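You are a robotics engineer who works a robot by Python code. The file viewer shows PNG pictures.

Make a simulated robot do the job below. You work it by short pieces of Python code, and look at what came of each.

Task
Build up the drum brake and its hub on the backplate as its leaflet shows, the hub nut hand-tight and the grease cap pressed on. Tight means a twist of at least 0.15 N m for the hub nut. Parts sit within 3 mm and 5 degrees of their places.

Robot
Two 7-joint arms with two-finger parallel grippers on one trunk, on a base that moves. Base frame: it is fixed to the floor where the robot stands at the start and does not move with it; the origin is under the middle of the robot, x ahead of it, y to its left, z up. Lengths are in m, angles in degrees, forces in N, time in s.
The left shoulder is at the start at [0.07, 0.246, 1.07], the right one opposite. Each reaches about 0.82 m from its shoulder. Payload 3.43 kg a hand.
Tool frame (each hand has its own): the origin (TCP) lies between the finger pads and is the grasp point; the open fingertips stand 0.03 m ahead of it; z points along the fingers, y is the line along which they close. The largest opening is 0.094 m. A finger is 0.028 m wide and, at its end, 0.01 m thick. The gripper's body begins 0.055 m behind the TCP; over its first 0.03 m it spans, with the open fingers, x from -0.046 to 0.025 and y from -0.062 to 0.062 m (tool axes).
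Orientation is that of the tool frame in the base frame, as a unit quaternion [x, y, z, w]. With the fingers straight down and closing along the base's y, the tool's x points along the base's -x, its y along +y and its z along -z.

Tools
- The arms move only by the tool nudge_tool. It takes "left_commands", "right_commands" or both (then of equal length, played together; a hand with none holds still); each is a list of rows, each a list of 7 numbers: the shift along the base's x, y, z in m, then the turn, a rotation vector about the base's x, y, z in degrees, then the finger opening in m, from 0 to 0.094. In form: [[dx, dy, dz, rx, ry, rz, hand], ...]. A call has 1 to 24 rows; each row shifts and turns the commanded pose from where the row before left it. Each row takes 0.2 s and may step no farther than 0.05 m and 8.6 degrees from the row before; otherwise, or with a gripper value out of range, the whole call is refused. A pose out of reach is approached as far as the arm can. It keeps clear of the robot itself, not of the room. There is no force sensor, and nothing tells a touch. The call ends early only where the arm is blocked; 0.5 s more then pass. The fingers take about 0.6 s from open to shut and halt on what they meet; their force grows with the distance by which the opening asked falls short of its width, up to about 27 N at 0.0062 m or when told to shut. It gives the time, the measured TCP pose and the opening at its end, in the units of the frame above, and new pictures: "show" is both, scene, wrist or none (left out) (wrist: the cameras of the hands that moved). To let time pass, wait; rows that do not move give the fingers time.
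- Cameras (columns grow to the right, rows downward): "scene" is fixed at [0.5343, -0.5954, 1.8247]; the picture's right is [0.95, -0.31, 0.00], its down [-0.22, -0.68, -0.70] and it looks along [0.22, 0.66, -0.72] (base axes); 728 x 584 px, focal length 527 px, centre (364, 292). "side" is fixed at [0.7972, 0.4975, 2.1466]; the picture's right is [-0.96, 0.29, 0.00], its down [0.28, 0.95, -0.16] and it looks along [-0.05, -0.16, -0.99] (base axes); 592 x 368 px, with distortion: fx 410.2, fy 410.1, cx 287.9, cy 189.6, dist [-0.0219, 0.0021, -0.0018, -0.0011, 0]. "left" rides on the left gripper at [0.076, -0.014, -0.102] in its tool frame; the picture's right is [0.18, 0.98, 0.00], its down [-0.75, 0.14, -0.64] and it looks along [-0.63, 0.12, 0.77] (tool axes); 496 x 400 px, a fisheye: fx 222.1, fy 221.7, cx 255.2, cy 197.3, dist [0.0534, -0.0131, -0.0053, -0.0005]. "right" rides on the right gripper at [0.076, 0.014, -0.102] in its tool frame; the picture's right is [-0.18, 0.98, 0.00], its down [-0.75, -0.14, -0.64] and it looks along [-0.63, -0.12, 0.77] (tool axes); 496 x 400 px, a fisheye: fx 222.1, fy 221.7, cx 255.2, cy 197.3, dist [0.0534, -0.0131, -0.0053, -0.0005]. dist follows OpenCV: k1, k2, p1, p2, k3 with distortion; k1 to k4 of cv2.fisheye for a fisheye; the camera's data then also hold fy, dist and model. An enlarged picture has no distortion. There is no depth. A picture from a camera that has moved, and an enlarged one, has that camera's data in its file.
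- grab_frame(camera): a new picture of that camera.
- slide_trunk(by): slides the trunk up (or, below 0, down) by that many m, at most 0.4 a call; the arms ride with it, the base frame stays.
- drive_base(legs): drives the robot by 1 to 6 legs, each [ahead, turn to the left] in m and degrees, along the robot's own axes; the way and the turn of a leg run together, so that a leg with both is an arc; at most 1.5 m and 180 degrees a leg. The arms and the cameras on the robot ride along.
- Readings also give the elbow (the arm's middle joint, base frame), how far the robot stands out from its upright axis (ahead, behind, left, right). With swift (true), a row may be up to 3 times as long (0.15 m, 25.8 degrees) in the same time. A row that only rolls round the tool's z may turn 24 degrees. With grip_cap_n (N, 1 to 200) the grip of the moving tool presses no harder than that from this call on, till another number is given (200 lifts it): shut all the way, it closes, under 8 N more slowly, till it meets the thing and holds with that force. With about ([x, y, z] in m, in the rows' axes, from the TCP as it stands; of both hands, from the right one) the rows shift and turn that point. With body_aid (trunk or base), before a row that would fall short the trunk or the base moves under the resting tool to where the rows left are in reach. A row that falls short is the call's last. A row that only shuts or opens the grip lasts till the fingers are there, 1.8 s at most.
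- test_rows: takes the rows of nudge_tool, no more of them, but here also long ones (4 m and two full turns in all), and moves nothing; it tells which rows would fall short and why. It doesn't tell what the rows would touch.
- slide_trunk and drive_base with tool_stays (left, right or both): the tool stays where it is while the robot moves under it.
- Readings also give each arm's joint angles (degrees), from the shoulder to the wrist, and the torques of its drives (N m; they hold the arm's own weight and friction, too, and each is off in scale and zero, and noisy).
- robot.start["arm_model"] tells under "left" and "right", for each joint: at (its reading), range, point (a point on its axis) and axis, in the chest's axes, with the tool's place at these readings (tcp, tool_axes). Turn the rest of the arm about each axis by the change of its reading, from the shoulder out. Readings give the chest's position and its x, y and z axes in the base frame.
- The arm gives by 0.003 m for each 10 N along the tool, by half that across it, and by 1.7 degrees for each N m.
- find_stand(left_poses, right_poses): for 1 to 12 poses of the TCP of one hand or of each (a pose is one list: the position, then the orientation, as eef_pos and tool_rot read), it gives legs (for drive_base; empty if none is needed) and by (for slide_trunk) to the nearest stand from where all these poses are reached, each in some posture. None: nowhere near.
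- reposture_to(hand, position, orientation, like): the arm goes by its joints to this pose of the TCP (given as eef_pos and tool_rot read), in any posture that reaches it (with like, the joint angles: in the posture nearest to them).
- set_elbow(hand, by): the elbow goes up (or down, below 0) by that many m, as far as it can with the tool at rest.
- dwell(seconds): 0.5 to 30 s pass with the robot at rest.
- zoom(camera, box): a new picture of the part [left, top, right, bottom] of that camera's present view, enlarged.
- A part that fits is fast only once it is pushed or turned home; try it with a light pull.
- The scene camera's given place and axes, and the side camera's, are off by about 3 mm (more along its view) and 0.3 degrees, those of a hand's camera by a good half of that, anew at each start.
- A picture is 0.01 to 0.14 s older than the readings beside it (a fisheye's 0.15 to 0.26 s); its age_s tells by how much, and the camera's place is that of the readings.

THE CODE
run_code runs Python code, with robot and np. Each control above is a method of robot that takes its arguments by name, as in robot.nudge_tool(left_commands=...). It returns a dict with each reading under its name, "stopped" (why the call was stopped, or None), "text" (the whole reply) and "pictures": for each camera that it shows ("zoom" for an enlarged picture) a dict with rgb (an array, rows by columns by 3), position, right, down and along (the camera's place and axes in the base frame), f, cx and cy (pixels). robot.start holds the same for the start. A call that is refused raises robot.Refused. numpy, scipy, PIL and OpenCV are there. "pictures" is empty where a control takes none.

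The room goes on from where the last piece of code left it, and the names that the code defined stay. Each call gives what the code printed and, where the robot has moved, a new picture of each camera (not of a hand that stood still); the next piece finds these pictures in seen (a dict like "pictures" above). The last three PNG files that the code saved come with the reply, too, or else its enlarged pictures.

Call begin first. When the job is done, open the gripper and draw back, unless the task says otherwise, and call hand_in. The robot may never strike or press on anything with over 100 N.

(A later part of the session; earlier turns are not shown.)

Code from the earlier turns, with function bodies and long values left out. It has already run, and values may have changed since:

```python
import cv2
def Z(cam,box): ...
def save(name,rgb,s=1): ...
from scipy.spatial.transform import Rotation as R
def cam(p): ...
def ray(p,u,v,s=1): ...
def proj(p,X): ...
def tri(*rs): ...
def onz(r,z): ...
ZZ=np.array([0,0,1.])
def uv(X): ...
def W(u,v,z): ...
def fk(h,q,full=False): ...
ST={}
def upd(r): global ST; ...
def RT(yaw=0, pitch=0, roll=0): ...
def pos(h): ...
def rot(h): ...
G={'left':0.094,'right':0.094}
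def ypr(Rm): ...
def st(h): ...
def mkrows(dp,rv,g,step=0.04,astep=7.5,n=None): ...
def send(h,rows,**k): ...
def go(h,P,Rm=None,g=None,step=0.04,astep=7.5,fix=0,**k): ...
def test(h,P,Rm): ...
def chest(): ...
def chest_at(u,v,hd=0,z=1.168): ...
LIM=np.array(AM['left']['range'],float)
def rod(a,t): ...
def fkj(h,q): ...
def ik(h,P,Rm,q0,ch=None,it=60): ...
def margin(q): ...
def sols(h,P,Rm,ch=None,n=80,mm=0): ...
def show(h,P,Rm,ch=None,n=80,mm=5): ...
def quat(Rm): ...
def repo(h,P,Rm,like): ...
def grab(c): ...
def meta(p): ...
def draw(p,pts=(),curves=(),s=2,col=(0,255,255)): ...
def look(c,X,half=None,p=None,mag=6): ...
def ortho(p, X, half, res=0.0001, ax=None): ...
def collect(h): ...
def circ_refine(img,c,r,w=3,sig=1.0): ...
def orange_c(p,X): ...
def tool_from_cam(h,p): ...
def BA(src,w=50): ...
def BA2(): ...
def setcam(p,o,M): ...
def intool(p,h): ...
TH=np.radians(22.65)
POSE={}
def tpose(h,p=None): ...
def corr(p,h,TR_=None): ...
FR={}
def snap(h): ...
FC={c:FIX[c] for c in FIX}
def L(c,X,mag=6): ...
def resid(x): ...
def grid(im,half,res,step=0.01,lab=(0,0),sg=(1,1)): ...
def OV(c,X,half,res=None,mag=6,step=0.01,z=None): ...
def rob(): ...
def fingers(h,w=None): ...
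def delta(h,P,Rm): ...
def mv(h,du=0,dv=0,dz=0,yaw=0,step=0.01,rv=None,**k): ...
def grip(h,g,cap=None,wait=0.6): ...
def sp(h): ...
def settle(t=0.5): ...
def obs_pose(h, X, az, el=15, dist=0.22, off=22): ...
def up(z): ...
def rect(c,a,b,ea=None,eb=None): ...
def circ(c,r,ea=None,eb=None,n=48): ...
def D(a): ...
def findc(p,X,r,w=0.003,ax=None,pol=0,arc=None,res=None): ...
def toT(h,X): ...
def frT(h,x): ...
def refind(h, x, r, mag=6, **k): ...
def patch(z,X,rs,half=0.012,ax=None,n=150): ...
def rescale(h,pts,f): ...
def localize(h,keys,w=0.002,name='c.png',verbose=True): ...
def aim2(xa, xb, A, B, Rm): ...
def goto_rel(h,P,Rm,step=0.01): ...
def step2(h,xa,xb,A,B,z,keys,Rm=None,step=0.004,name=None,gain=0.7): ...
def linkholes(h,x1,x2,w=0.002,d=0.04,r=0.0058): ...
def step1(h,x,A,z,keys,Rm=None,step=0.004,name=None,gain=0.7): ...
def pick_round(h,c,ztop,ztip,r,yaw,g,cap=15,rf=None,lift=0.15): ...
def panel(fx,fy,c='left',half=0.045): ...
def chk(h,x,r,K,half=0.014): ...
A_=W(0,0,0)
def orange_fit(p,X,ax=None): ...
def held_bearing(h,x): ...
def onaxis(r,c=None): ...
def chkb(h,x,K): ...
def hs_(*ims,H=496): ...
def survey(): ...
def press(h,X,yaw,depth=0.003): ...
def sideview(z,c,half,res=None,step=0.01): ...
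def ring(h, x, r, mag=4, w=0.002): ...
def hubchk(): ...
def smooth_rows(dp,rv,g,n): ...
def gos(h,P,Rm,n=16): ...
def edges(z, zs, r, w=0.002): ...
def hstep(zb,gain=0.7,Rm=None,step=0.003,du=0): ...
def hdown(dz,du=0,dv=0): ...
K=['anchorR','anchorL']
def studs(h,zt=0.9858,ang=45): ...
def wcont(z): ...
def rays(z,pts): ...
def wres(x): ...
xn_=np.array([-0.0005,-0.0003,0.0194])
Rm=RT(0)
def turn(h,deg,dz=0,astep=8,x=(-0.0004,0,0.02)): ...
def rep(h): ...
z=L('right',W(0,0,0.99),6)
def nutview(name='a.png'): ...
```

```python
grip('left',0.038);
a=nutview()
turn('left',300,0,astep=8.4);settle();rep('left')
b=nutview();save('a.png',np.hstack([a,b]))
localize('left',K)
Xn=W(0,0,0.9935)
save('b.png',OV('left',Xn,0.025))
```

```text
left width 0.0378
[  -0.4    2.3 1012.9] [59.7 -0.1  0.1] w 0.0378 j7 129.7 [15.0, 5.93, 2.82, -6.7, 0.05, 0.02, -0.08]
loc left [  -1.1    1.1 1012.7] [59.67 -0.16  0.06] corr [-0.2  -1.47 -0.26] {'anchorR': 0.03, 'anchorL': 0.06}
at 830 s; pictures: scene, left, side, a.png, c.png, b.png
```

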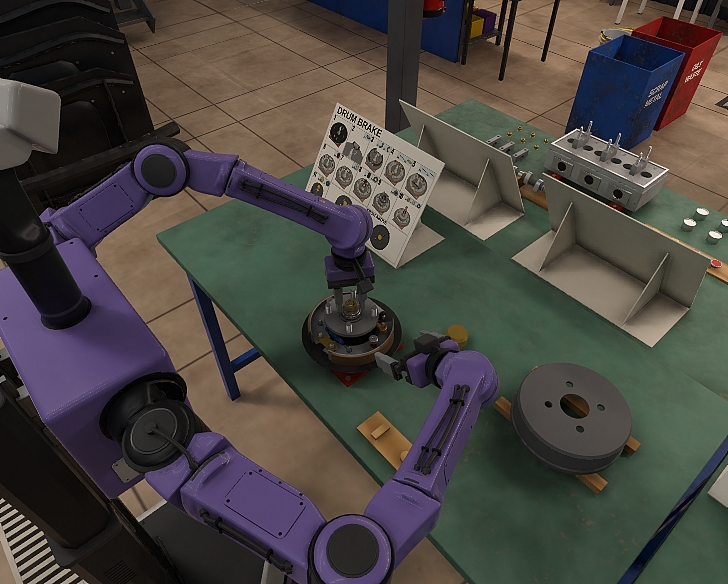

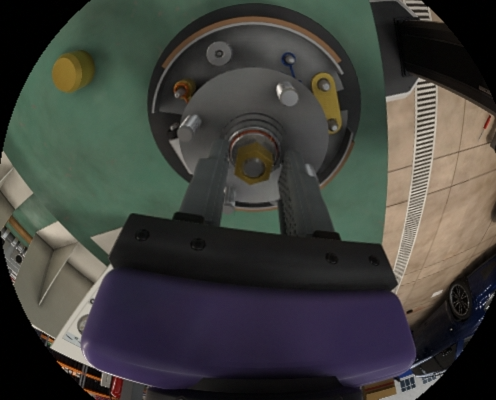

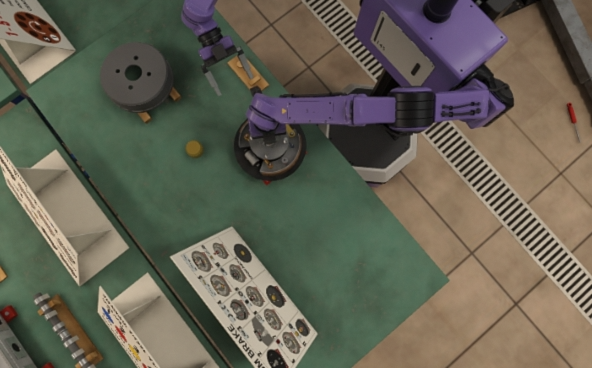

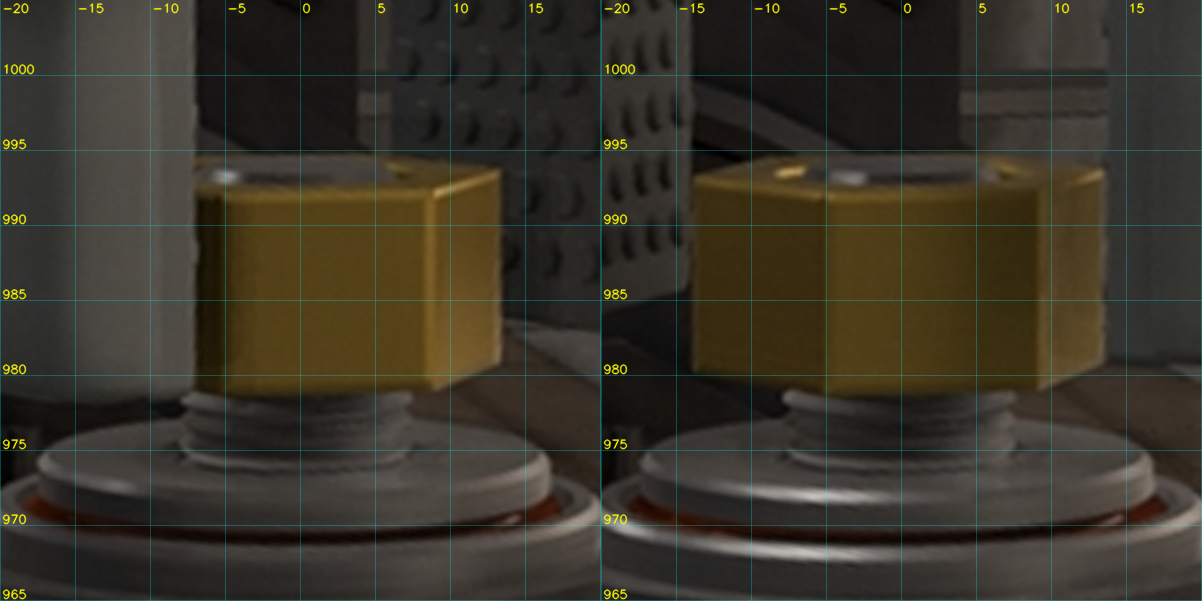

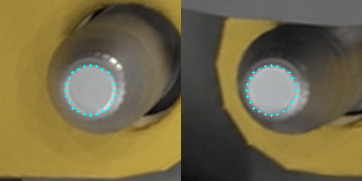

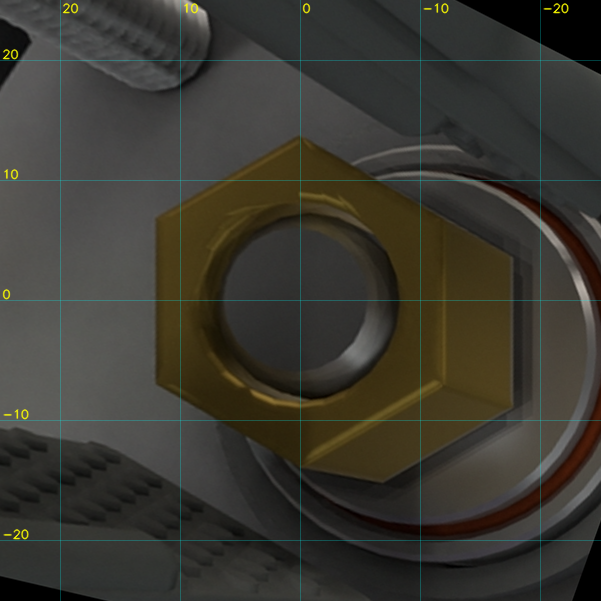

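```python
def stroke(zb,deg=300,pitch=0.0015,yaw=60,pre=0.0007,n=3):
    h='left'
    localize(h,K,name=None,verbose=False)
    goto_rel(h,W(0,0,zb+0.0325),RT(yaw),0.002);settle();localize(h,K,name=None)
    grip(h,0.0,cap=200);mv(h,dz=-pre,step=0.001)
    for i in range(n):
        turn(h,-deg/n,-pitch*deg/360/n,x=(0,0,0.02));settle();rep(h)
        if abs(ST['left_joint torques'][6]+0.07)>0.15: print('torque!');return False
    return True
def unwind(deg=300):
    grip('left',0.038);turn('left',deg,0,astep=8.4,x=(0,0,0.02));settle()
if stroke(0.9808): unwind()
nutview();
```

```text
loc left [   0.1   -0.3 1013.7] [60.13 -0.21 -0.41] corr [-0.05 -1.   -0.36] {'anchorR': 0.05, 'anchorL': 0.1}
left width 0.023
[   0.6    0.7 1013.4] [-39.9  -0.1  -0.3] w 0.023 j7 44.5 [16.55, 3.92, 5.33, -5.64, -0.38, 0.28, -0.08]
[   0.3    0.7 1013.3] [-139.9   -0.    -0.3] w 0.023 j7 -43.5 [17.33, 2.17, 6.79, -3.15, -0.63, 0.17, -0.06]
[   0.2    0.7 1013.3] [120.1   0.2  -0.3] w 0.023 j7 -134.5 [18.58, -0.26, 8.02, -0.14, -0.38, 0.25, -0.07]
left width 0.038
at 853 s; pictures: scene, side, a.png
```

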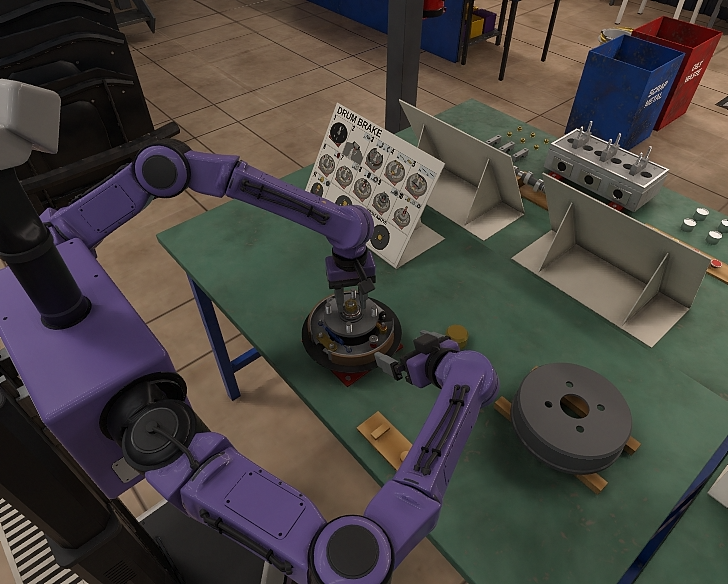

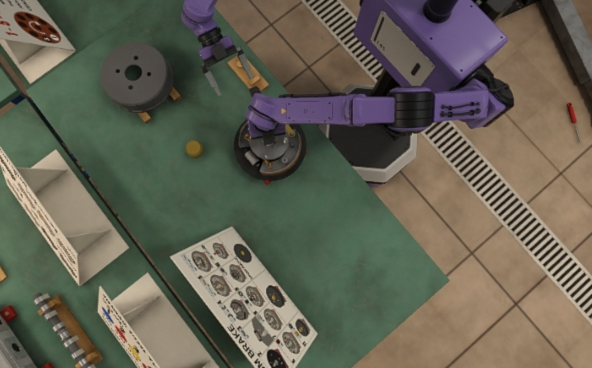

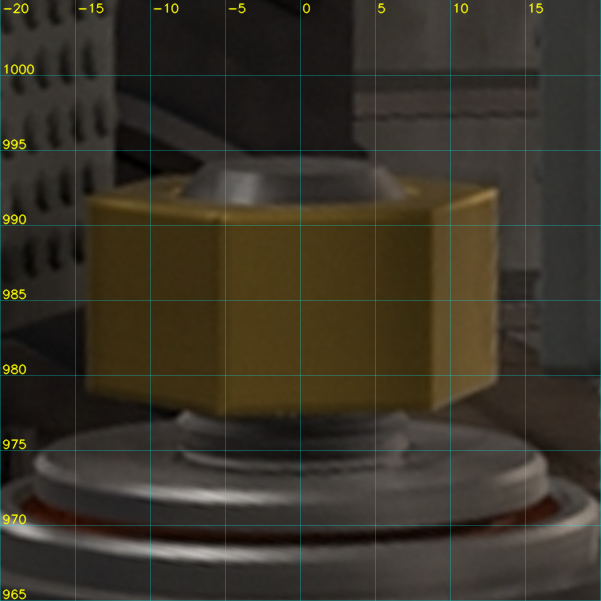

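```python
zb=0.9796;ims=[]
for k in range(3):
    ok=stroke(zb,pitch=0.0025,pre=0.0007)
    if not ok: break
    unwind();zb-=0.00125;ims.append(nutview())
if ims: save('a.png',np.hstack(ims))
```

```text
loc left [   0.4   -0.8 1012. ] [60.13  0.15 -0.1 ] corr [ 0.22 -1.17 -0.1 ] {'anchorR': 0.09, 'anchorL': 0.04}
left width 0.0234
[   0.3    0.4 1011.4] [-40.4   0.1   0.1] w 0.0234 j7 44.6 [14.03, 2.7, 4.35, -3.58, 0.08, 0.09, -0.06]
[   1.2    1.  1010.9] [-140.2    0.     0.1] w 0.0234 j7 -43.9 [13.81, 0.27, 5.2, -0.76, 0.29, 0.24, -0.06]
[   0.8   -0.2 1010.4] [119.9  -0.1   0. ] w 0.0234 j7 -135.4 [13.62, -0.15, 4.71, 0.8, 0.06, 0.04, -0.06]
left width 0.0381
loc left [   0.2    0.9 1011. ] [59.92  0.05  0.  ] corr [ 0.11 -0.34 -0.26] {'anchorR': 0.03, 'anchorL': 0.05}
left width 0.0231
[   0.8   -0.3 1010.7] [-40.1   0.2   0. ] w 0.0231 j7 45.3 [13.55, 2.51, 4.12, -2.79, 0.3, -0.34, -0.04]
[  -0.6    0.5 1010.4] [-139.9    0.1    0.1] w 0.0231 j7 -43.4 [13.88, 2.67, 3.86, -1.97, -0.33, -0.74, -0.08]
[   0.1    1.3 1009.2] [119.8   0.    0. ] w 0.0231 j7 -135.2 [12.66, -0.09, 4.08, 0.07, -0.03, -0.1, -0.1]
left width 0.0382
loc left [   0.4   -0.1 1009.1] [59.91  0.02 -0.07] corr [ 0.   -0.76 -0.34] {'anchorR': 0.03, 'anchorL': 0.07}
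left width 0.0232
[   0.4    0.4 1009.4] [-40.3   0.1   0.1] w 0.0232 j7 45.5 [14.96, 2.92, 4.33, -3.29, 0.17, -0.34, -0.06]
[  -1.1    0.2 1008.7] [-140.2    0.1    0. ] w 0.0232 j7 -43.8 [14.21, 1.97, 4.56, -1.7, -0.08, -0.57, -0.07]
[  -0.4    0.8 1007.8] [120.6  -0.   -0.1] w 0.0232 j7 -134.6 [13.43, -0.25, 4.66, 0.98, 0.14, -0.05, -0.32]
torque!
at 912 s; pictures: scene, left, side, a.png
```

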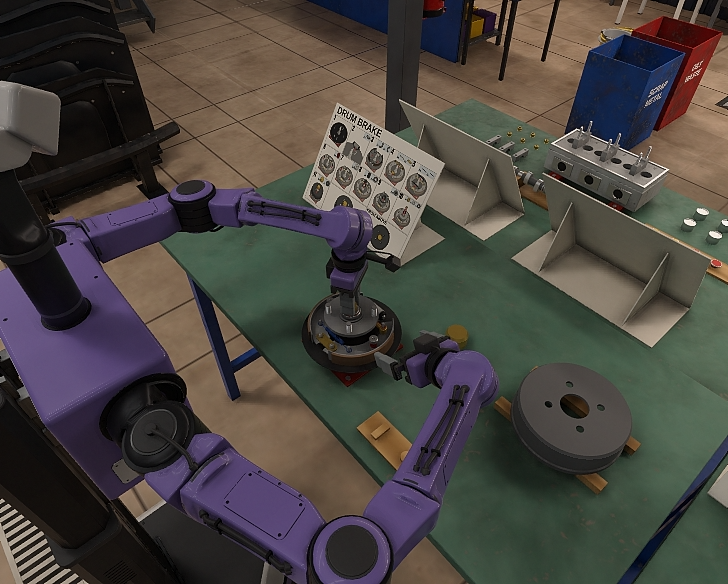

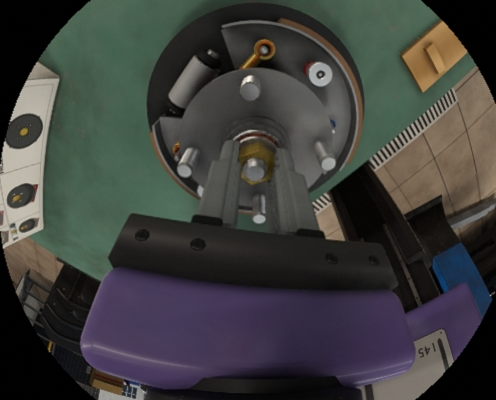

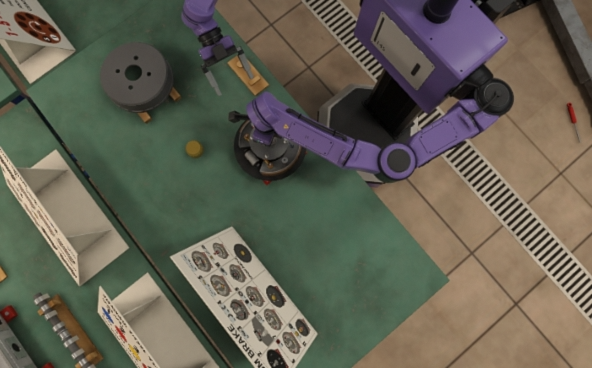

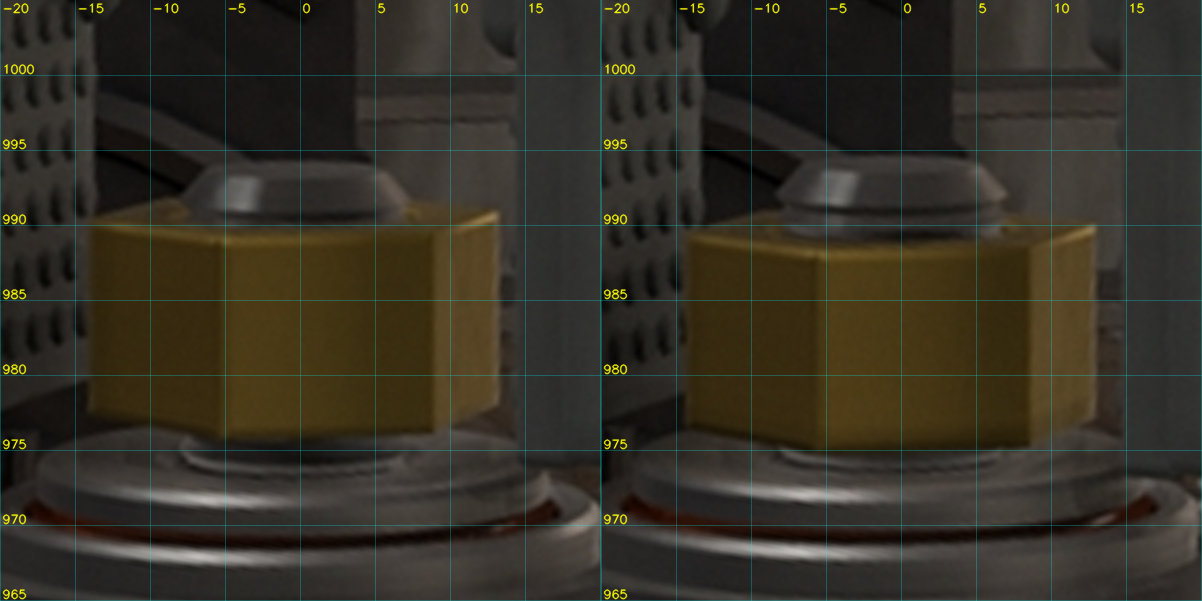

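```python
nutview()
for i in range(3):
    upd(robot.dwell(seconds=0.5));print(ST['left_joint torques'],ST['left_joint angles'][6])
snap('left');save('b.png',L('left',W(0,0,0.985),6)['rgb'])
```

```text
[13.54, -0.28, 4.93, 0.88, 0.15, -0.01, -0.34] -134.6
[13.58, -0.73, 4.99, 0.91, 0.13, -0.03, -0.31] -134.6
[13.63, -0.66, 4.65, 0.89, 0.16, -0.02, -0.28] -134.6
at 914 s; pictures: scene, side, a.png, b.png
```

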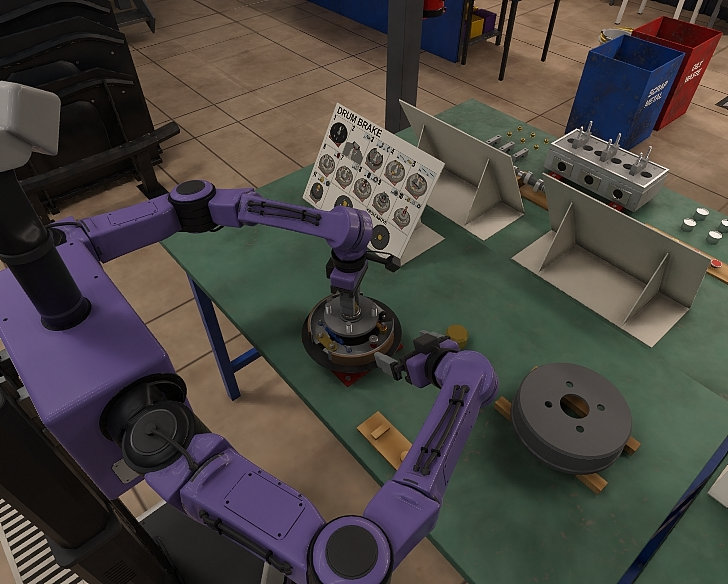

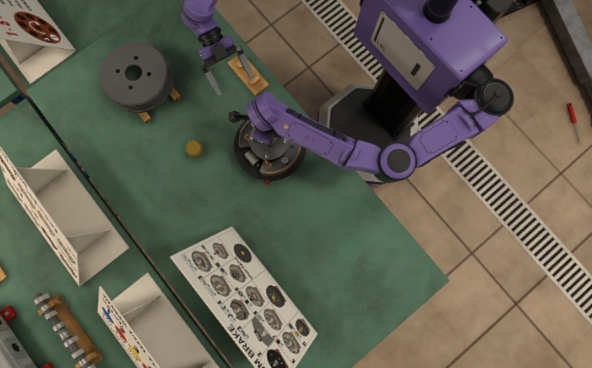

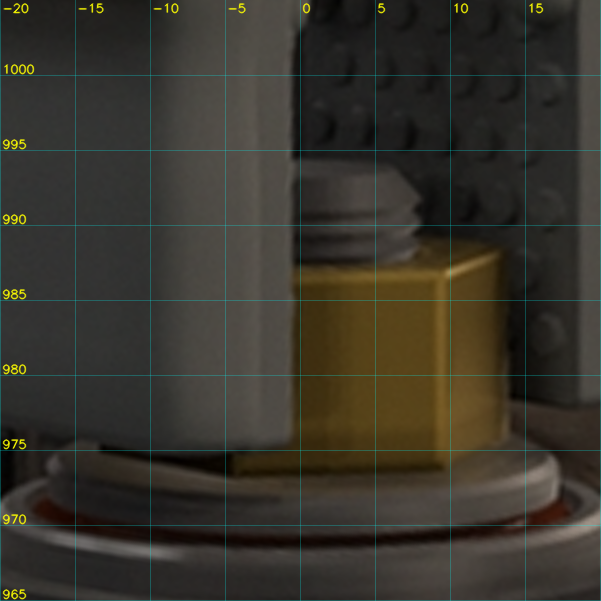

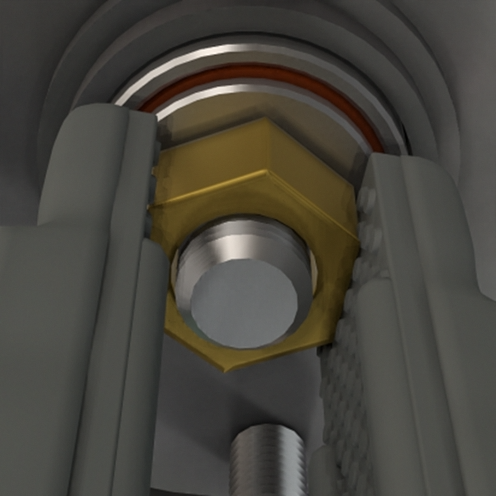

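```python
for i in range(6):
    turn('left',-1.5,0,x=(0,0,0.02));settle();rep('left')
    if ST['left_joint torques'][6]<-0.52 or ST['left_grip_width']>0.0245: break
snap('left');save('b.png',L('left',W(0,0,0.985),6)['rgb'])
```

```text
[  -0.2    1.4 1007.6] [119.2  -0.1  -0.2] w 0.0232 j7 -135.8 [13.61, -0.37, 5.05, 0.91, 0.09, -0.01, -0.51]
[  -0.6    1.6 1007.5] [118.2  -0.2  -0.2] w 0.0233 j7 -136.8 [13.76, -0.65, 5.13, 1.28, 0.08, -0.15, -0.66]
at 916 s; pictures: scene, side, b.png
```

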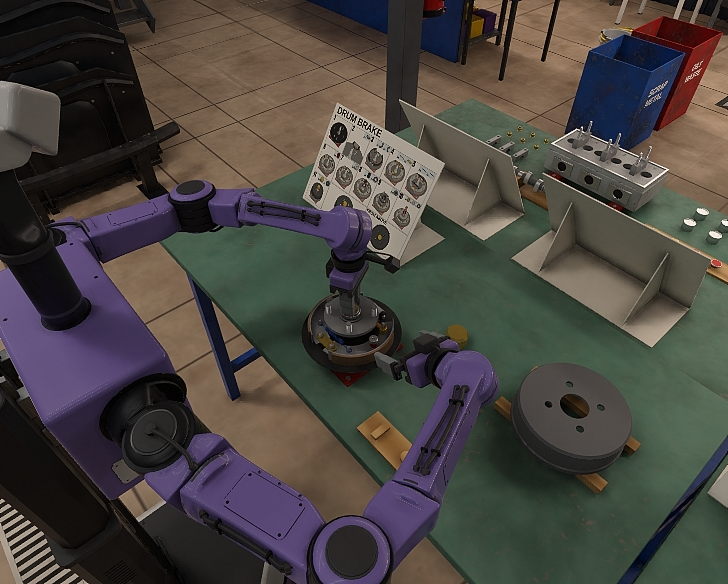

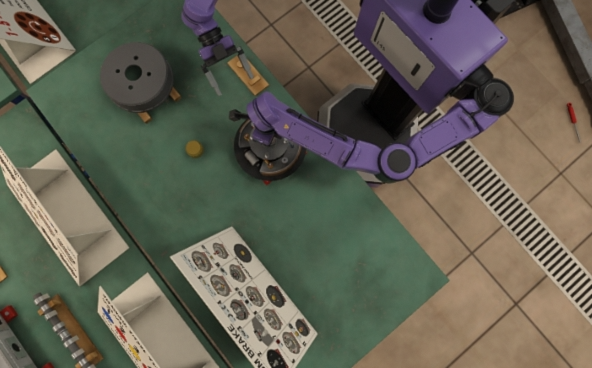

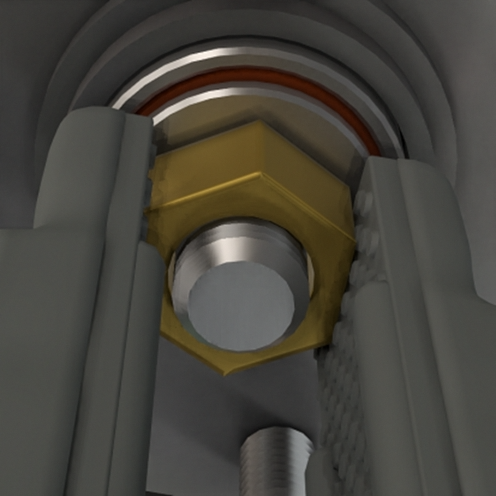

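```python
upd(robot.dwell(seconds=1.0));print(ST['left_joint torques'])
grip('left',0.04);mv('left',dz=0.03,step=0.008);mv('left',dz=0.03,step=0.02)
turn('left',242,0,astep=8.4,x=(0,0,0.02));settle();rep('left')
nutview()
localize('left',K,name=None)
save('b.png',OV('left',W(0,0,0.9885),0.03))
studs('left');
```

```text
[13.91, -0.67, 4.98, 1.09, 0.16, -0.17, -0.71]
left width 0.0403
[   0.    -0.5 1065.1] [-1.1 -0.3 -0. ] w 0.0403 j7 76.1 [15.09, 5.63, 3.55, -6.25, 0.07, 0.02, -0.08]
loc left [   0.5    0.  1065.1] [-1.08 -0.25 -0.03] corr [0.29 0.69 0.01] {'anchorR': 0.03, 'anchorL': 0.04}
stud [ 34.2  32.6 985.8] 47.3 43.6
stud [-35.2  33.2 985.8] 48.4 46.6
stud [-35.6 -35.6 985.8] 50.3 45.0
stud [ 35.5 -37.7 985.8] 51.8 43.3
at 928 s; pictures: scene, left, side, a.png, b.png
```

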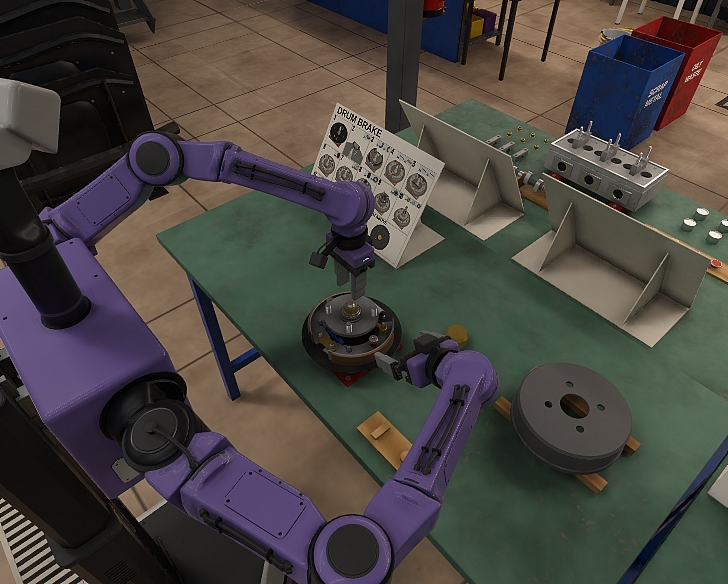

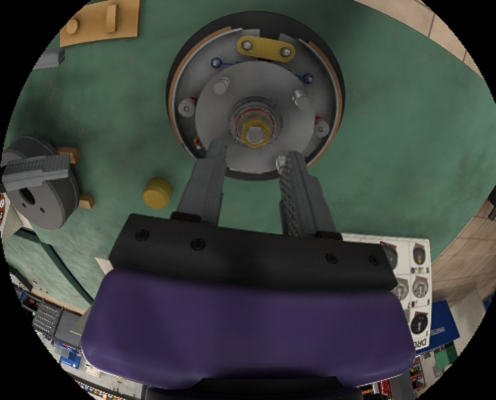

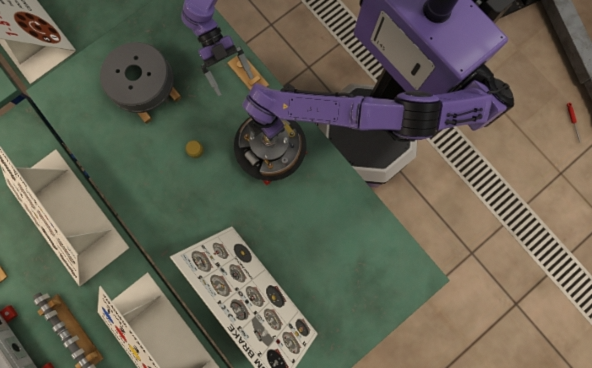

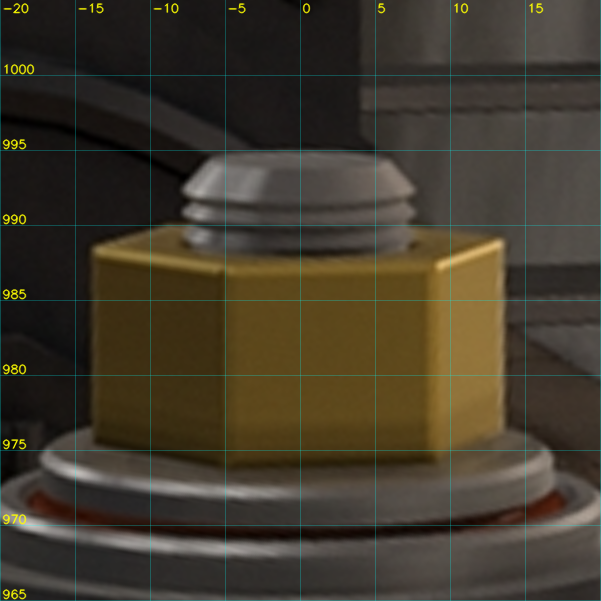

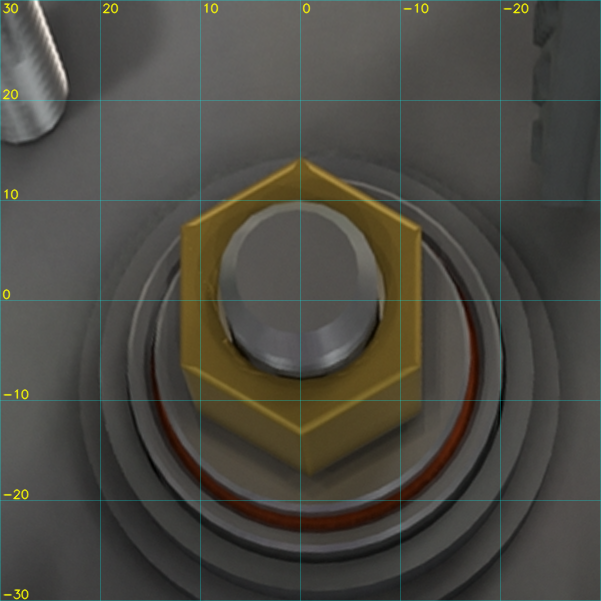

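```python
print([ (j['range']) for j in robot.start['arm_model']['left']['joints']] if 'joints' in robot.start['arm_model']['left'] else robot.start['arm_model']['left'])
Xd=W(0.1904,-0.4505,0.91)
save('a.png',L('scene',Xd,4)['rgb']);save('b.png',L('side',Xd,4)['rgb'])
```

```text
{'at': [170.69, -12.56, -56.84, 92.42, 52.26, -113.3, -18.53], 'range': [[-66.0, 170.0], [-23.0, 147.0], [-147.0, 147.0], [2.0, 144.0], [-164.0, 164.0], [-164.0, 164.0], [-172.0, 172.0]], 'point': [[0.0616, 0.1771, -0.0008], [0.0616, 0.2463, -0.0008], [0.0746, 0.2274, 0.083], [0.122, 0.2076, 0.2813], [0.1872, 0.2905, 0.3158], [0.315, 0.4783, 0.3283], [0.3158, 0.4783, 0.2733]], 'axis': [[0.0, -1.0, 0.0], [-0.9881, 0.0, 0.1541], [-0.1504, 0.2174, -0.9644], [-0.8089, 0.5338, 0.2465], [-0.5616, -0.8256, -0.0548], [0.2671, -0.8211, 0.5045], [-0.0153, 0.0002, 0.9999]], 'slides': [False, False, False, False, False, False, False], 'tcp': [0.3179, 0.4782, 0.1383], 'tool_axes': [[-0.9999, 0.0004, -0.0153], [0.0004, 1.0, -0.0002], [0.0153, -0.0002, -0.9999]]}
at 928 s; pictures: a.png, b.png
```

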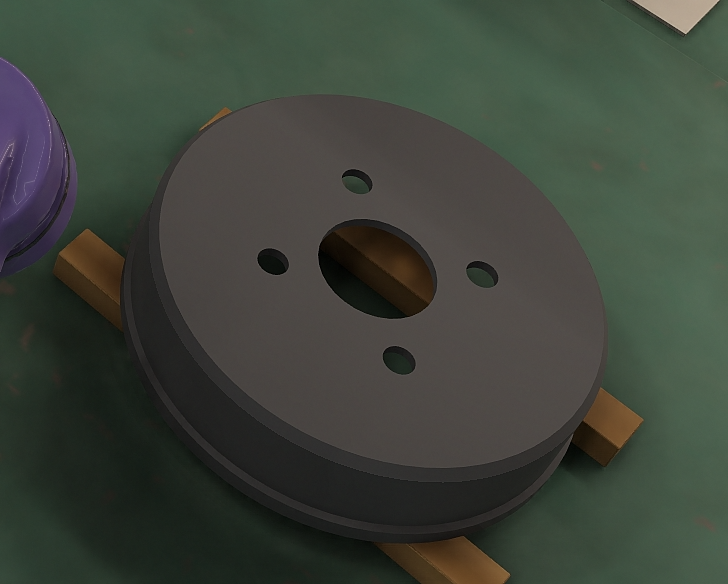

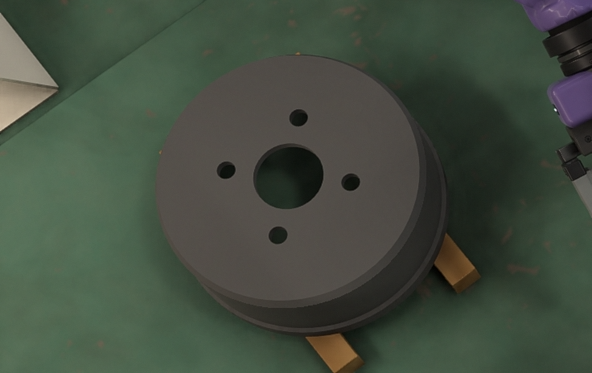

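```python
c0,Cm0=chest();x,y,hd=ST['robot x, y, heading'];print(c0-np.array([x,y,0]),hd,Cm0.round(3),ST['trunk travel left (down, up)'])
print(LIM)
def chest_at(u,v,head,z):
    Rz=R.from_euler('z',np.degrees(TH)+head,degrees=True).as_matrix()
    R0=R.from_euler('z',hd,degrees=True).as_matrix()
    off=R0.T@(c0-np.array([x,y,0]));off[2]=0
    return W(u,v,z)+Rz@off, Rz@R0.T@Cm0
Pd0=np.array([0.1904,-0.4505]);
def handposes(c,ztop,phi):
    s=D(phi);C=W(c[0],c[1],ztop-0.015)
    return {'left':(C+0.108*s,RT(phi-180)),'right':(C-0.108*s,RT(phi-180))}
path=[(Pd0,0.932),(Pd0,1.075),(Pd0*0.66,1.075),(Pd0*0.33,1.075),(Pd0*0,1.075),(Pd0*0,0.9655)]
def evalstand(u,v,head,z,phi,verbose=False):
    ch=chest_at(u,v,head,z);res={}
    for h,q0 in(('left',[125,10,50,80,-30,-80,20]),('right',[125,30,50,80,-30,-90,130])):
        q=np.array(q0,float);ms=[]
        for c,zt in path:
            P,Rm=handposes(c,zt,phi)[h];q2,e=ik(h,P,Rm,q,ch,it=40)
            if q2 is None: ms.append(-99);
            else: ms.append(margin(q2));q=q2
            if verbose: print(h,None if q2 is None else (q2.round(0),uv(e).round(2)))
        res[h]=min(ms)
    return res
import time;t=time.time();print(evalstand(-0.33,-0.33,15,1.2,130,True),time.time()-t)
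```

```text
[-0.0029 -0.001   1.1706] 22.9 [[ 0.921 -0.39   0.   ]
 [ 0.39   0.921 -0.   ]
 [-0.     0.     1.   ]] [-0.75, 0.09]
[[ -66.  170.]
 [ -23.  147.]
 [-147.  147.]
 [   2.  144.]
 [-164.  164.]
 [-164.  164.]
 [-172.  172.]]
left (array([107., -21.,  53.,  68., -34., -70.,  27.]), array([-0.06, -0.13,  1.26]))
left (array([122., -15.,  63.,  70., -21., -86.,  30.]), array([-0.08, -0.11,  1.33]))
left (array([132.,  14.,  57., 107., -31., -75.,  27.]), array([-0.14,  0.03,  1.38]))
left (array([143.,  45.,  44., 127., -39., -80.,  19.]), array([-0.24,  0.14,  1.36]))
left (array([ 168.,   85.,   19.,  131.,  -44., -114.,   15.]), array([-0.38,  0.21,  1.23]))
left (array([156.,  80.,  10., 131., -67., -87.,   4.]), array([-0.36,  0.21,  1.24]))
right (array([115.,  52.,  40.,  92., -53., -72., 113.]), array([ 0.02, -0.72,  1.26]))
right (array([133.,  54.,  41.,  93., -39., -93., 119.]), array([-0.01, -0.73,  1.31]))
right (array([131.,  37.,  47., 101., -36., -84., 136.]), array([ 0.02, -0.65,  1.35]))
right (array([127.,  13.,  55.,  94., -29., -80., 149.]), array([ 0.03, -0.53,  1.36]))
right (array([121., -13.,  61.,  69., -21., -86., 157.]), array([ 0.  , -0.4 ,  1.33]))
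right (array([111., -17.,  54.,  69., -31., -73., 154.]), array([ 0.01, -0.38,  1.28]))
{'left': np.float64(1.5431210974447822), 'right': np.float64(6.321720241142373)} 0.0675668716430664
at 928 s; pictures: none, as the robot has not moved
```

```python
mid=LIM.mean(1);hw=(LIM[:,1]-LIM[:,0])/2
def ik2(h,P,Rm,q0,ch,it=30):
    c,Cm=ch;p=Cm.T@(P-c);Rr=Cm.T@Rm;q=np.array(q0,float)
    for i in range(it):
        T,Ro,pts,J=fkj(h,q);e=np.r_[p-T,R.from_matrix(Rr@Ro.T).as_rotvec()]
        Jp=J.T@np.linalg.inv(J@J.T+1e-5*np.eye(6));dq=Jp@e
        if i<it-5:
            g=np.exp(-(q-LIM[:,0])/12)-np.exp(-(LIM[:,1]-q)/12);g=g/max(0.05,np.abs(g).max())
            dq+=(np.eye(7)-Jp@J)@g*0.06
        dq*=min(1,0.4/np.abs(dq).max());q+=np.degrees(dq)
    return (q,c+Cm@pts[3]) if np.linalg.norm(e)<1e-3 else (None,None)
def evalstand(u,v,head,z,phi,verbose=False):
    ch=chest_at(u,v,head,z);res={}
    for h,q0 in(('left',[125,10,50,80,-30,-80,20]),('right',[125,30,50,80,-30,-90,130])):
        q=np.array(q0,float);ms=[]
        for c,zt in path:
            P,Rm=handposes(c,zt,phi)[h];q2,e=ik2(h,P,Rm,q,ch,it=18)
            if q2 is None: ms.append(-99)
            else: ms.append(min(margin(q2),q2[3]-35));q=q2
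            if verbose: print(h,None if q2 is None else (q2.round(0),uv(e).round(2)))
        res[h]=round(float(min(ms)),1)
    return res
rg=np.random.default_rng(1);best=[];t=time.time()
while time.time()-t<25:
    p=[rg.uniform(-0.45,-0.26),rg.uniform(-0.45,-0.15),rg.uniform(-10,35),rg.uniform(1.12,1.26),rg.uniform(95,150)]
    r=evalstand(*p);best.append((min(r.values()),np.round(p,3),r))
best.sort(key=lambda b:-b[0]);print(len(best))
for b in best[:12]: print(b)
```

```text
92
(3.7, array([ -0.378,  -0.247,  -0.824,   1.169, 124.882]), {'left': 3.7, 'right': 4.9})
(2.8, array([ -0.306,  -0.342,  18.868,   1.173, 115.982]), {'left': 6.8, 'right': 2.8})
(1.5, array([ -0.325,  -0.376,  24.583,   1.15 , 140.72 ]), {'left': 1.5, 'right': 10.7})
(0.2, array([ -0.398,  -0.324,  11.274,   1.232, 130.362]), {'left': 0.2, 'right': 1.9})
(-0.1, array([ -0.351,  -0.306,  14.351,   1.15 , 137.822]), {'left': -0.1, 'right': 11.7})
(-1.2, array([ -0.365,  -0.338,  11.468,   1.138, 107.238]), {'left': 10.8, 'right': -1.2})
(-2.6, array([ -0.359,  -0.258,   7.281,   1.258, 117.329]), {'left': -2.6, 'right': 6.2})
(-2.7, array([ -0.32 ,  -0.214,  -1.377,   1.232, 105.523]), {'left': -2.7, 'right': -0.5})
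(-2.9, array([ -0.292,  -0.434,  27.242,   1.234, 145.819]), {'left': 5.8, 'right': -2.9})
(-3.1, array([ -0.359,  -0.334,  17.625,   1.155, 100.526]), {'left': -3.1, 'right': 0.2})
(-3.4, array([ -0.321,  -0.318,   8.739,   1.219, 111.958]), {'left': 11.9, 'right': -3.4})
(-3.6, array([ -0.311,  -0.269,   2.943,   1.23 , 108.82 ]), {'left': 1.9, 'right': -3.6})
at 928 s; pictures: none, as the robot has not moved
```

```python
p=FC['scene']
for n,(a,b,z) in {'corner':(157,237,0.8507),'edge1':(726,462,0.8507),'edge2':(640,572,0.8507),'leg foot':(233,398,0.0),'rail':(250,358,0.2)}.items():
    o,d=ray(p,a,b);X=o+d*(z-o[2])/d[2];print(n,uv(X).round(3))
print({k:v for k,v in ST.items() if 'stand' in k or 'out' in k})
print(list(ST.keys()))
go('right',W(-0.05,-0.25,1.10),RT(60,30),step=0.03)
go('right',W(-0.27,-0.50,1.08),RT(0,15),step=0.04);settle();sp('right')
save('a.png',cv2.resize(FR['right']['rgb'],None,fx=2,fy=2))
```

```text
corner [-0.172  0.665  0.851]
edge1 [ 0.367 -0.704  0.851]
edge2 [ 0.055 -0.696  0.851]
leg foot [-0.119  0.629  0.   ]
rail [-0.017  0.607  0.2  ]
{'stands out': [0.58, 0.272, 0.31, 0.589]}
['stopped', 'text', 'clock', 'left_eef_pos', 'left_tool_rot', 'left_grip_width', 'left_joint angles', 'left_joint torques', 'left_elbow', 'right_eef_pos', 'right_tool_rot', 'right_grip_width', 'right_joint angles', 'right_joint torques', 'right_elbow', 'trunk travel left (down, up)', 'robot x, y, heading', 'stands out', 'chest position', 'chest axes']
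right uvz [-268.2 -502.3 1082.3] ypr [-0.06 14.88  0.3 ] w 0.094 q [ 109  130   98  118  -42 -126   34] tq [0.47, -3.39, 7.56, 0.28, -0.31, 0.22, -0.18]
at 934 s; pictures: scene, right, side, a.png
```

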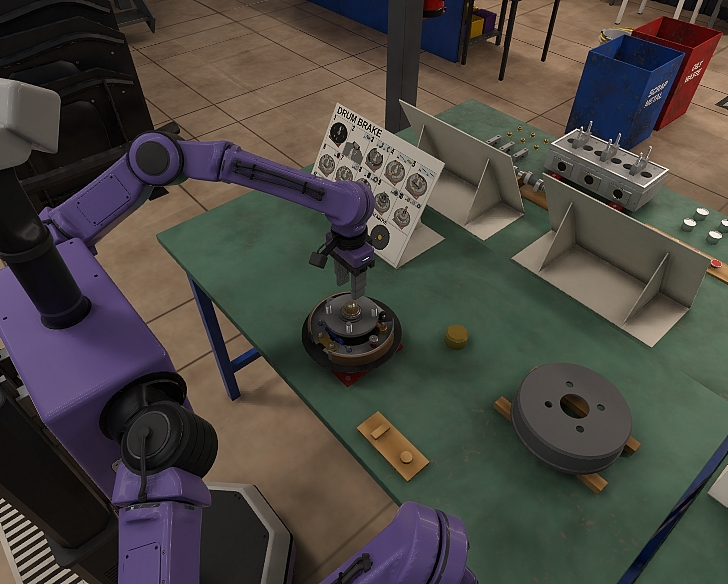

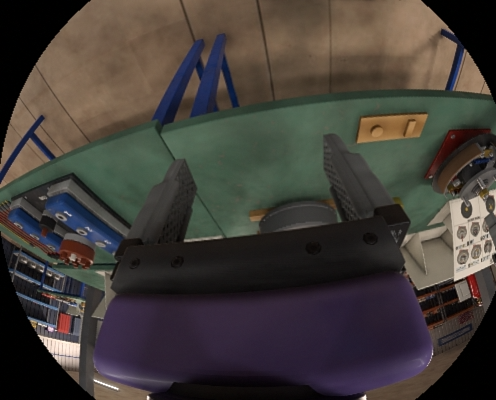

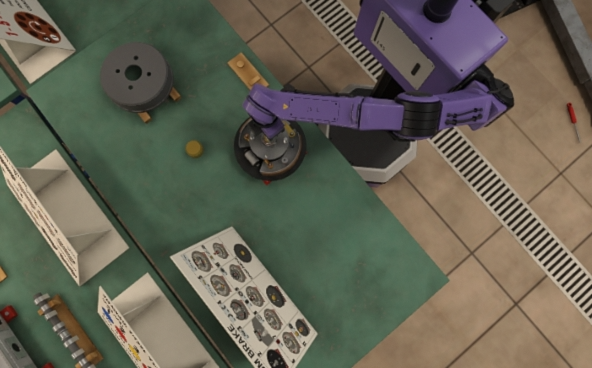

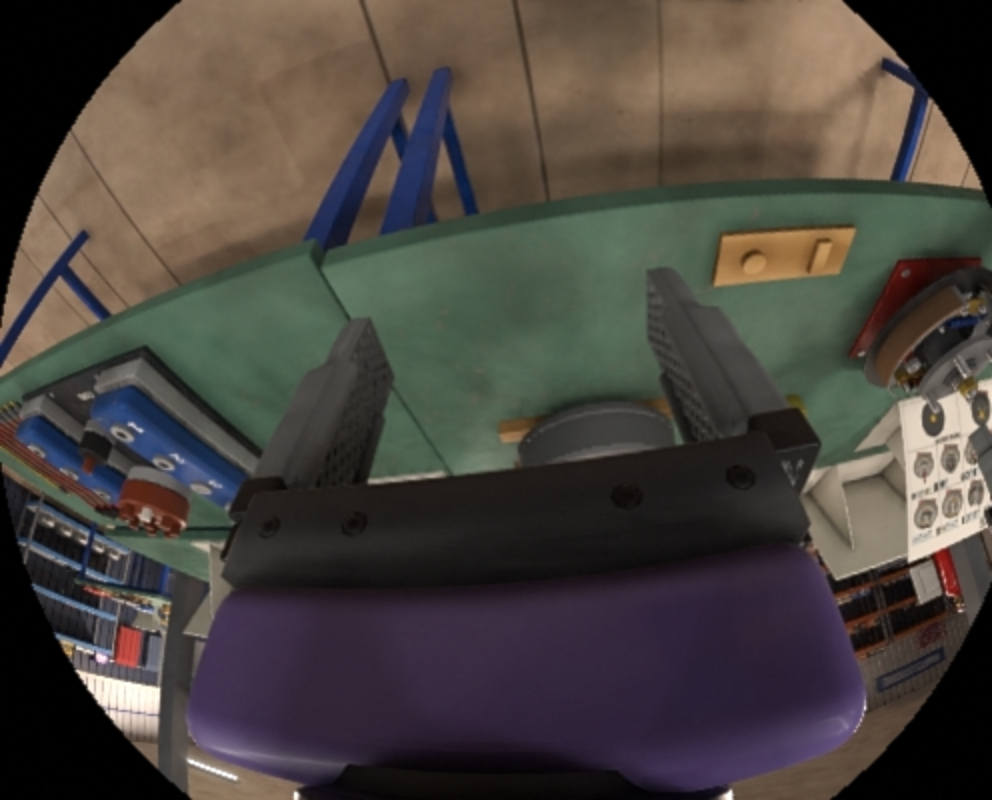

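```python
o,d=ray(FR['right'],221,36);print('leg',uv(onz((o,d),0)).round(3))
def handposes(c,ztop,phi,mode):
    s=D(phi);C=W(c[0],c[1],ztop-0.015)
    yl={'L':phi,'R':phi-180,'O':phi-180}[mode];yr={'L':phi,'R':phi-180,'O':phi}[mode]
    return {'left':(C+0.108*s,RT(yl)),'right':(C-0.108*s,RT(yr))}
def evalp(u,v,head,z,c,zts,phi,mode,verbose=False):
    ch=chest_at(u,v,head,z);ms=[]
    for h in('left','right'):
        q=np.array([125,15,50,85,-30,-80,130 if mode==h[0].upper() else 20],float)
        for zt in zts:
            P,Rm=handposes(c,zt,phi,mode)[h];q2,e=ik2(h,P,Rm,q,ch,it=18)
            if q2 is None: ms.append(-99)
            else: ms.append(round(min(margin(q2),q2[3]-35)));q=q2
            if verbose: print(h,None if q2 is None else (q2.round(0),uv(e).round(2)))
    return ms
for mode,phi in(('L',55),('L',65),('L',75),('R',125),('R',135),('O',100)):
    print(mode,phi,'pick',{h0:evalp(-0.33,-0.32,h0,1.19,Pd0,[0.932,1.07],phi,mode) for h0 in(-15,-5,5)})
    print('    place',{h1:evalp(-0.33,-0.32,h1,1.19,Pd0*0,[1.07,0.9655],phi,mode) for h1 in(20,30,40)})
```

```text
leg [-0.117 -0.639  0.   ]
L 55 pick {-15: [36, 37, 45, 50], -5: [19, 21, 39, 38], 5: [-15, -10, 29, 28]}
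    place {20: [44, 45, 15, 11], 30: [51, 52, 26, 23], 40: [37, 37, 30, 30]}
L 65 pick {-15: [32, 31, 45, 49], -5: [24, 26, 43, 42], 5: [6, 8, 33, 32]}
    place {20: [41, 42, 18, 16], 30: [48, 54, 30, 28], 40: [41, 41, 29, 28]}
L 75 pick {-15: [25, 26, 45, 48], -5: [23, 24, 48, 47], 5: [10, 13, 37, 36]}
    place {20: [38, 39, 21, 19], 30: [45, 50, 33, 32], 40: [44, 44, 28, 28]}
R 125 pick {-15: [41, 40, 12, 14], -5: [30, 38, 33, 34], 5: [18, 23, 47, 45]}
    place {20: [19, 18, 15, 10], 30: [28, 28, 14, 16], 40: [39, 38, 12, 20]}
R 135 pick {-15: [40, 39, 2, 4], -5: [28, 36, 26, 28], 5: [15, 22, 43, 44]}
    place {20: [15, 14, 16, 13], 30: [24, 24, 21, 21], 40: [34, 34, 19, 25]}
O 100 pick {-15: [47, 47, 33, 34], -5: [34, 39, 48, 49], 5: [20, 24, 49, 47]}
    place {20: [29, 29, 25, 24], 30: [39, 39, 38, 38], 40: [51, 51, 31, 31]}
at 934 s; pictures: none, as the robot has not moved
```

```python
go('left',W(-0.05,0.05,1.12),RT(0),step=0.03,g=0.094)
go('left',W(-0.12,0.26,1.13),RT(30),step=0.04)
go('right',W(-0.12,-0.2,1.13),RT(20),step=0.04);settle();sp('left');sp('right')
q=rob();hd_=ST['robot x, y, heading'][2]-np.degrees(TH)
d=np.array([-0.33,-0.32])-q[:2];a=np.degrees(np.arctan2(d[1],d[0]));print(a,np.linalg.norm(d),ST['stands out'])
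r=upd(robot.drive_base(legs=[[0,float(a-hd_)],[float(np.linalg.norm(d)),0]]));rob()
hd_=ST['robot x, y, heading'][2]-np.degrees(TH);t0=ST['clock']
r=upd(robot.drive_base(legs=[[0,float(-10-hd_)]]));rob();print('turn',-10-hd_,ST['clock']-t0);sp('left');sp('right')
```

```text
left uvz [-119.3  260.  1130.6] ypr [30.36 -0.37 -0.07] w 0.0936 q [163  36  35 118 -15 -87 101] tq [9.53, -2.01, 4.6, -5.58, 0.09, 0.01, -0.02]
right uvz [-121.7 -198.8 1125.8] ypr [20.02  0.09 -0.19] w 0.094 q [  98   70  108  120  -20 -142   89] tq [10.9, 0.34, 7.27, -1.39, -0.31, 0.09, -0.18]
robot u,v [-0.52   0.078] heading 0.2 chest z 1.1708
-64.41726034680704 0.44088769769255565 [0.462, 0.272, 0.479, 0.581]
robot u,v [-0.33 -0.31] heading -63.8 chest z 1.1702
robot u,v [-0.332 -0.313] heading -10.0 chest z 1.1709
turn 53.85 3.0
left uvz [  97.6 -205.5 1131.4] ypr [19.82 -0.18  0.01] w 0.0936 q [163  36  35 118 -15 -87 101] tq [9.2, -2.55, 4.66, -5.58, 0.07, 0.02, -0.03]
right uvz [  13.9 -656.6 1126.6] ypr [ 9.66  0.1  -0.08] w 0.094 q [  98   71  107  120  -20 -142   88] tq [11.02, 0.31, 7.57, -0.93, -0.3, 0.12, -0.17]
at 949 s; pictures: scene, right, left, side
```

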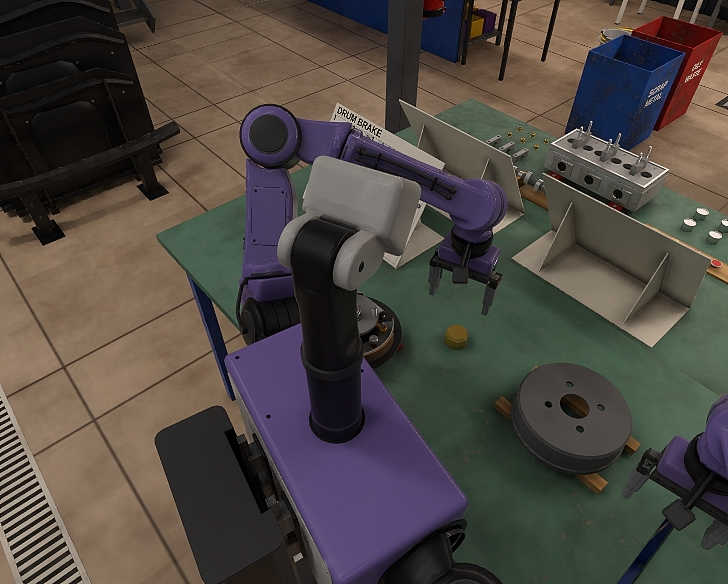

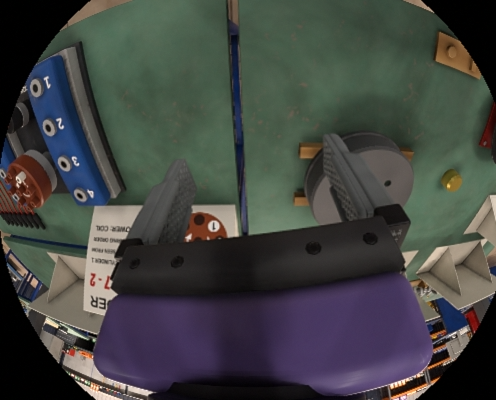

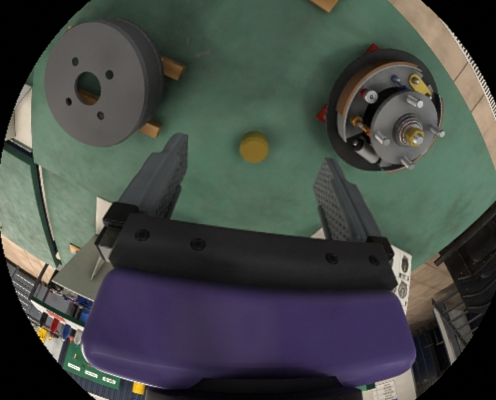

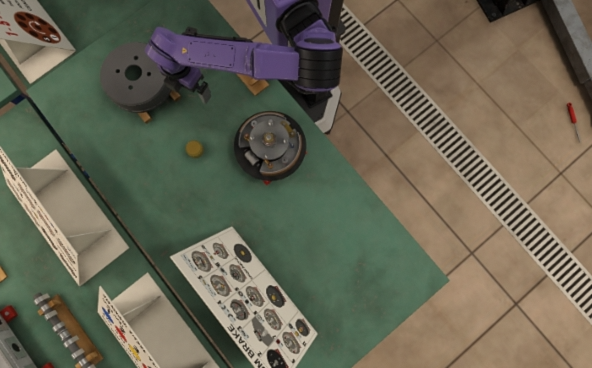

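```python
PHI=75;S=D(PHI);Rd=RT(PHI)
Cd=W(0.1904,-0.4505,0.932)
test('left',Cd+0.12*S+0.08*ZZ,Rd);test('right',Cd-0.12*S+0.08*ZZ,Rd)
go('right',Cd-0.125*S+0.14*ZZ,Rd,step=0.03);go('left',Cd+0.12*S+0.14*ZZ,Rd,step=0.03);settle();sp('left');sp('right')
zl=L('left',Cd,2);save('a.png',OV('left',Cd,0.12,z=zl,step=0.02))
DZ=[zl]
zr=L('right',Cd-0.1*S-0.03*ZZ,2);save('b.png',zr['rgb'])
```

```text
every row is in reach
every row is in reach
left uvz [ 219.6 -335.1 1072.6] ypr [74.86 -0.04 -0.09] w 0.0936 q [139   2  32  80  -2 -78 142] tq [15.05, 3.24, 2.8, -6.58, 0.04, 0.03, -0.04]
right uvz [ 158.3 -572.2 1070.9] ypr [74.82 -0.1   0.05] w 0.094 q [  83   38  113   93  -40 -141   22] tq [17.31, 0.5, 8.22, 0.97, -0.31, 0.03, -0.15]
at 954 s; pictures: scene, right, left, side, a.png, b.png
```

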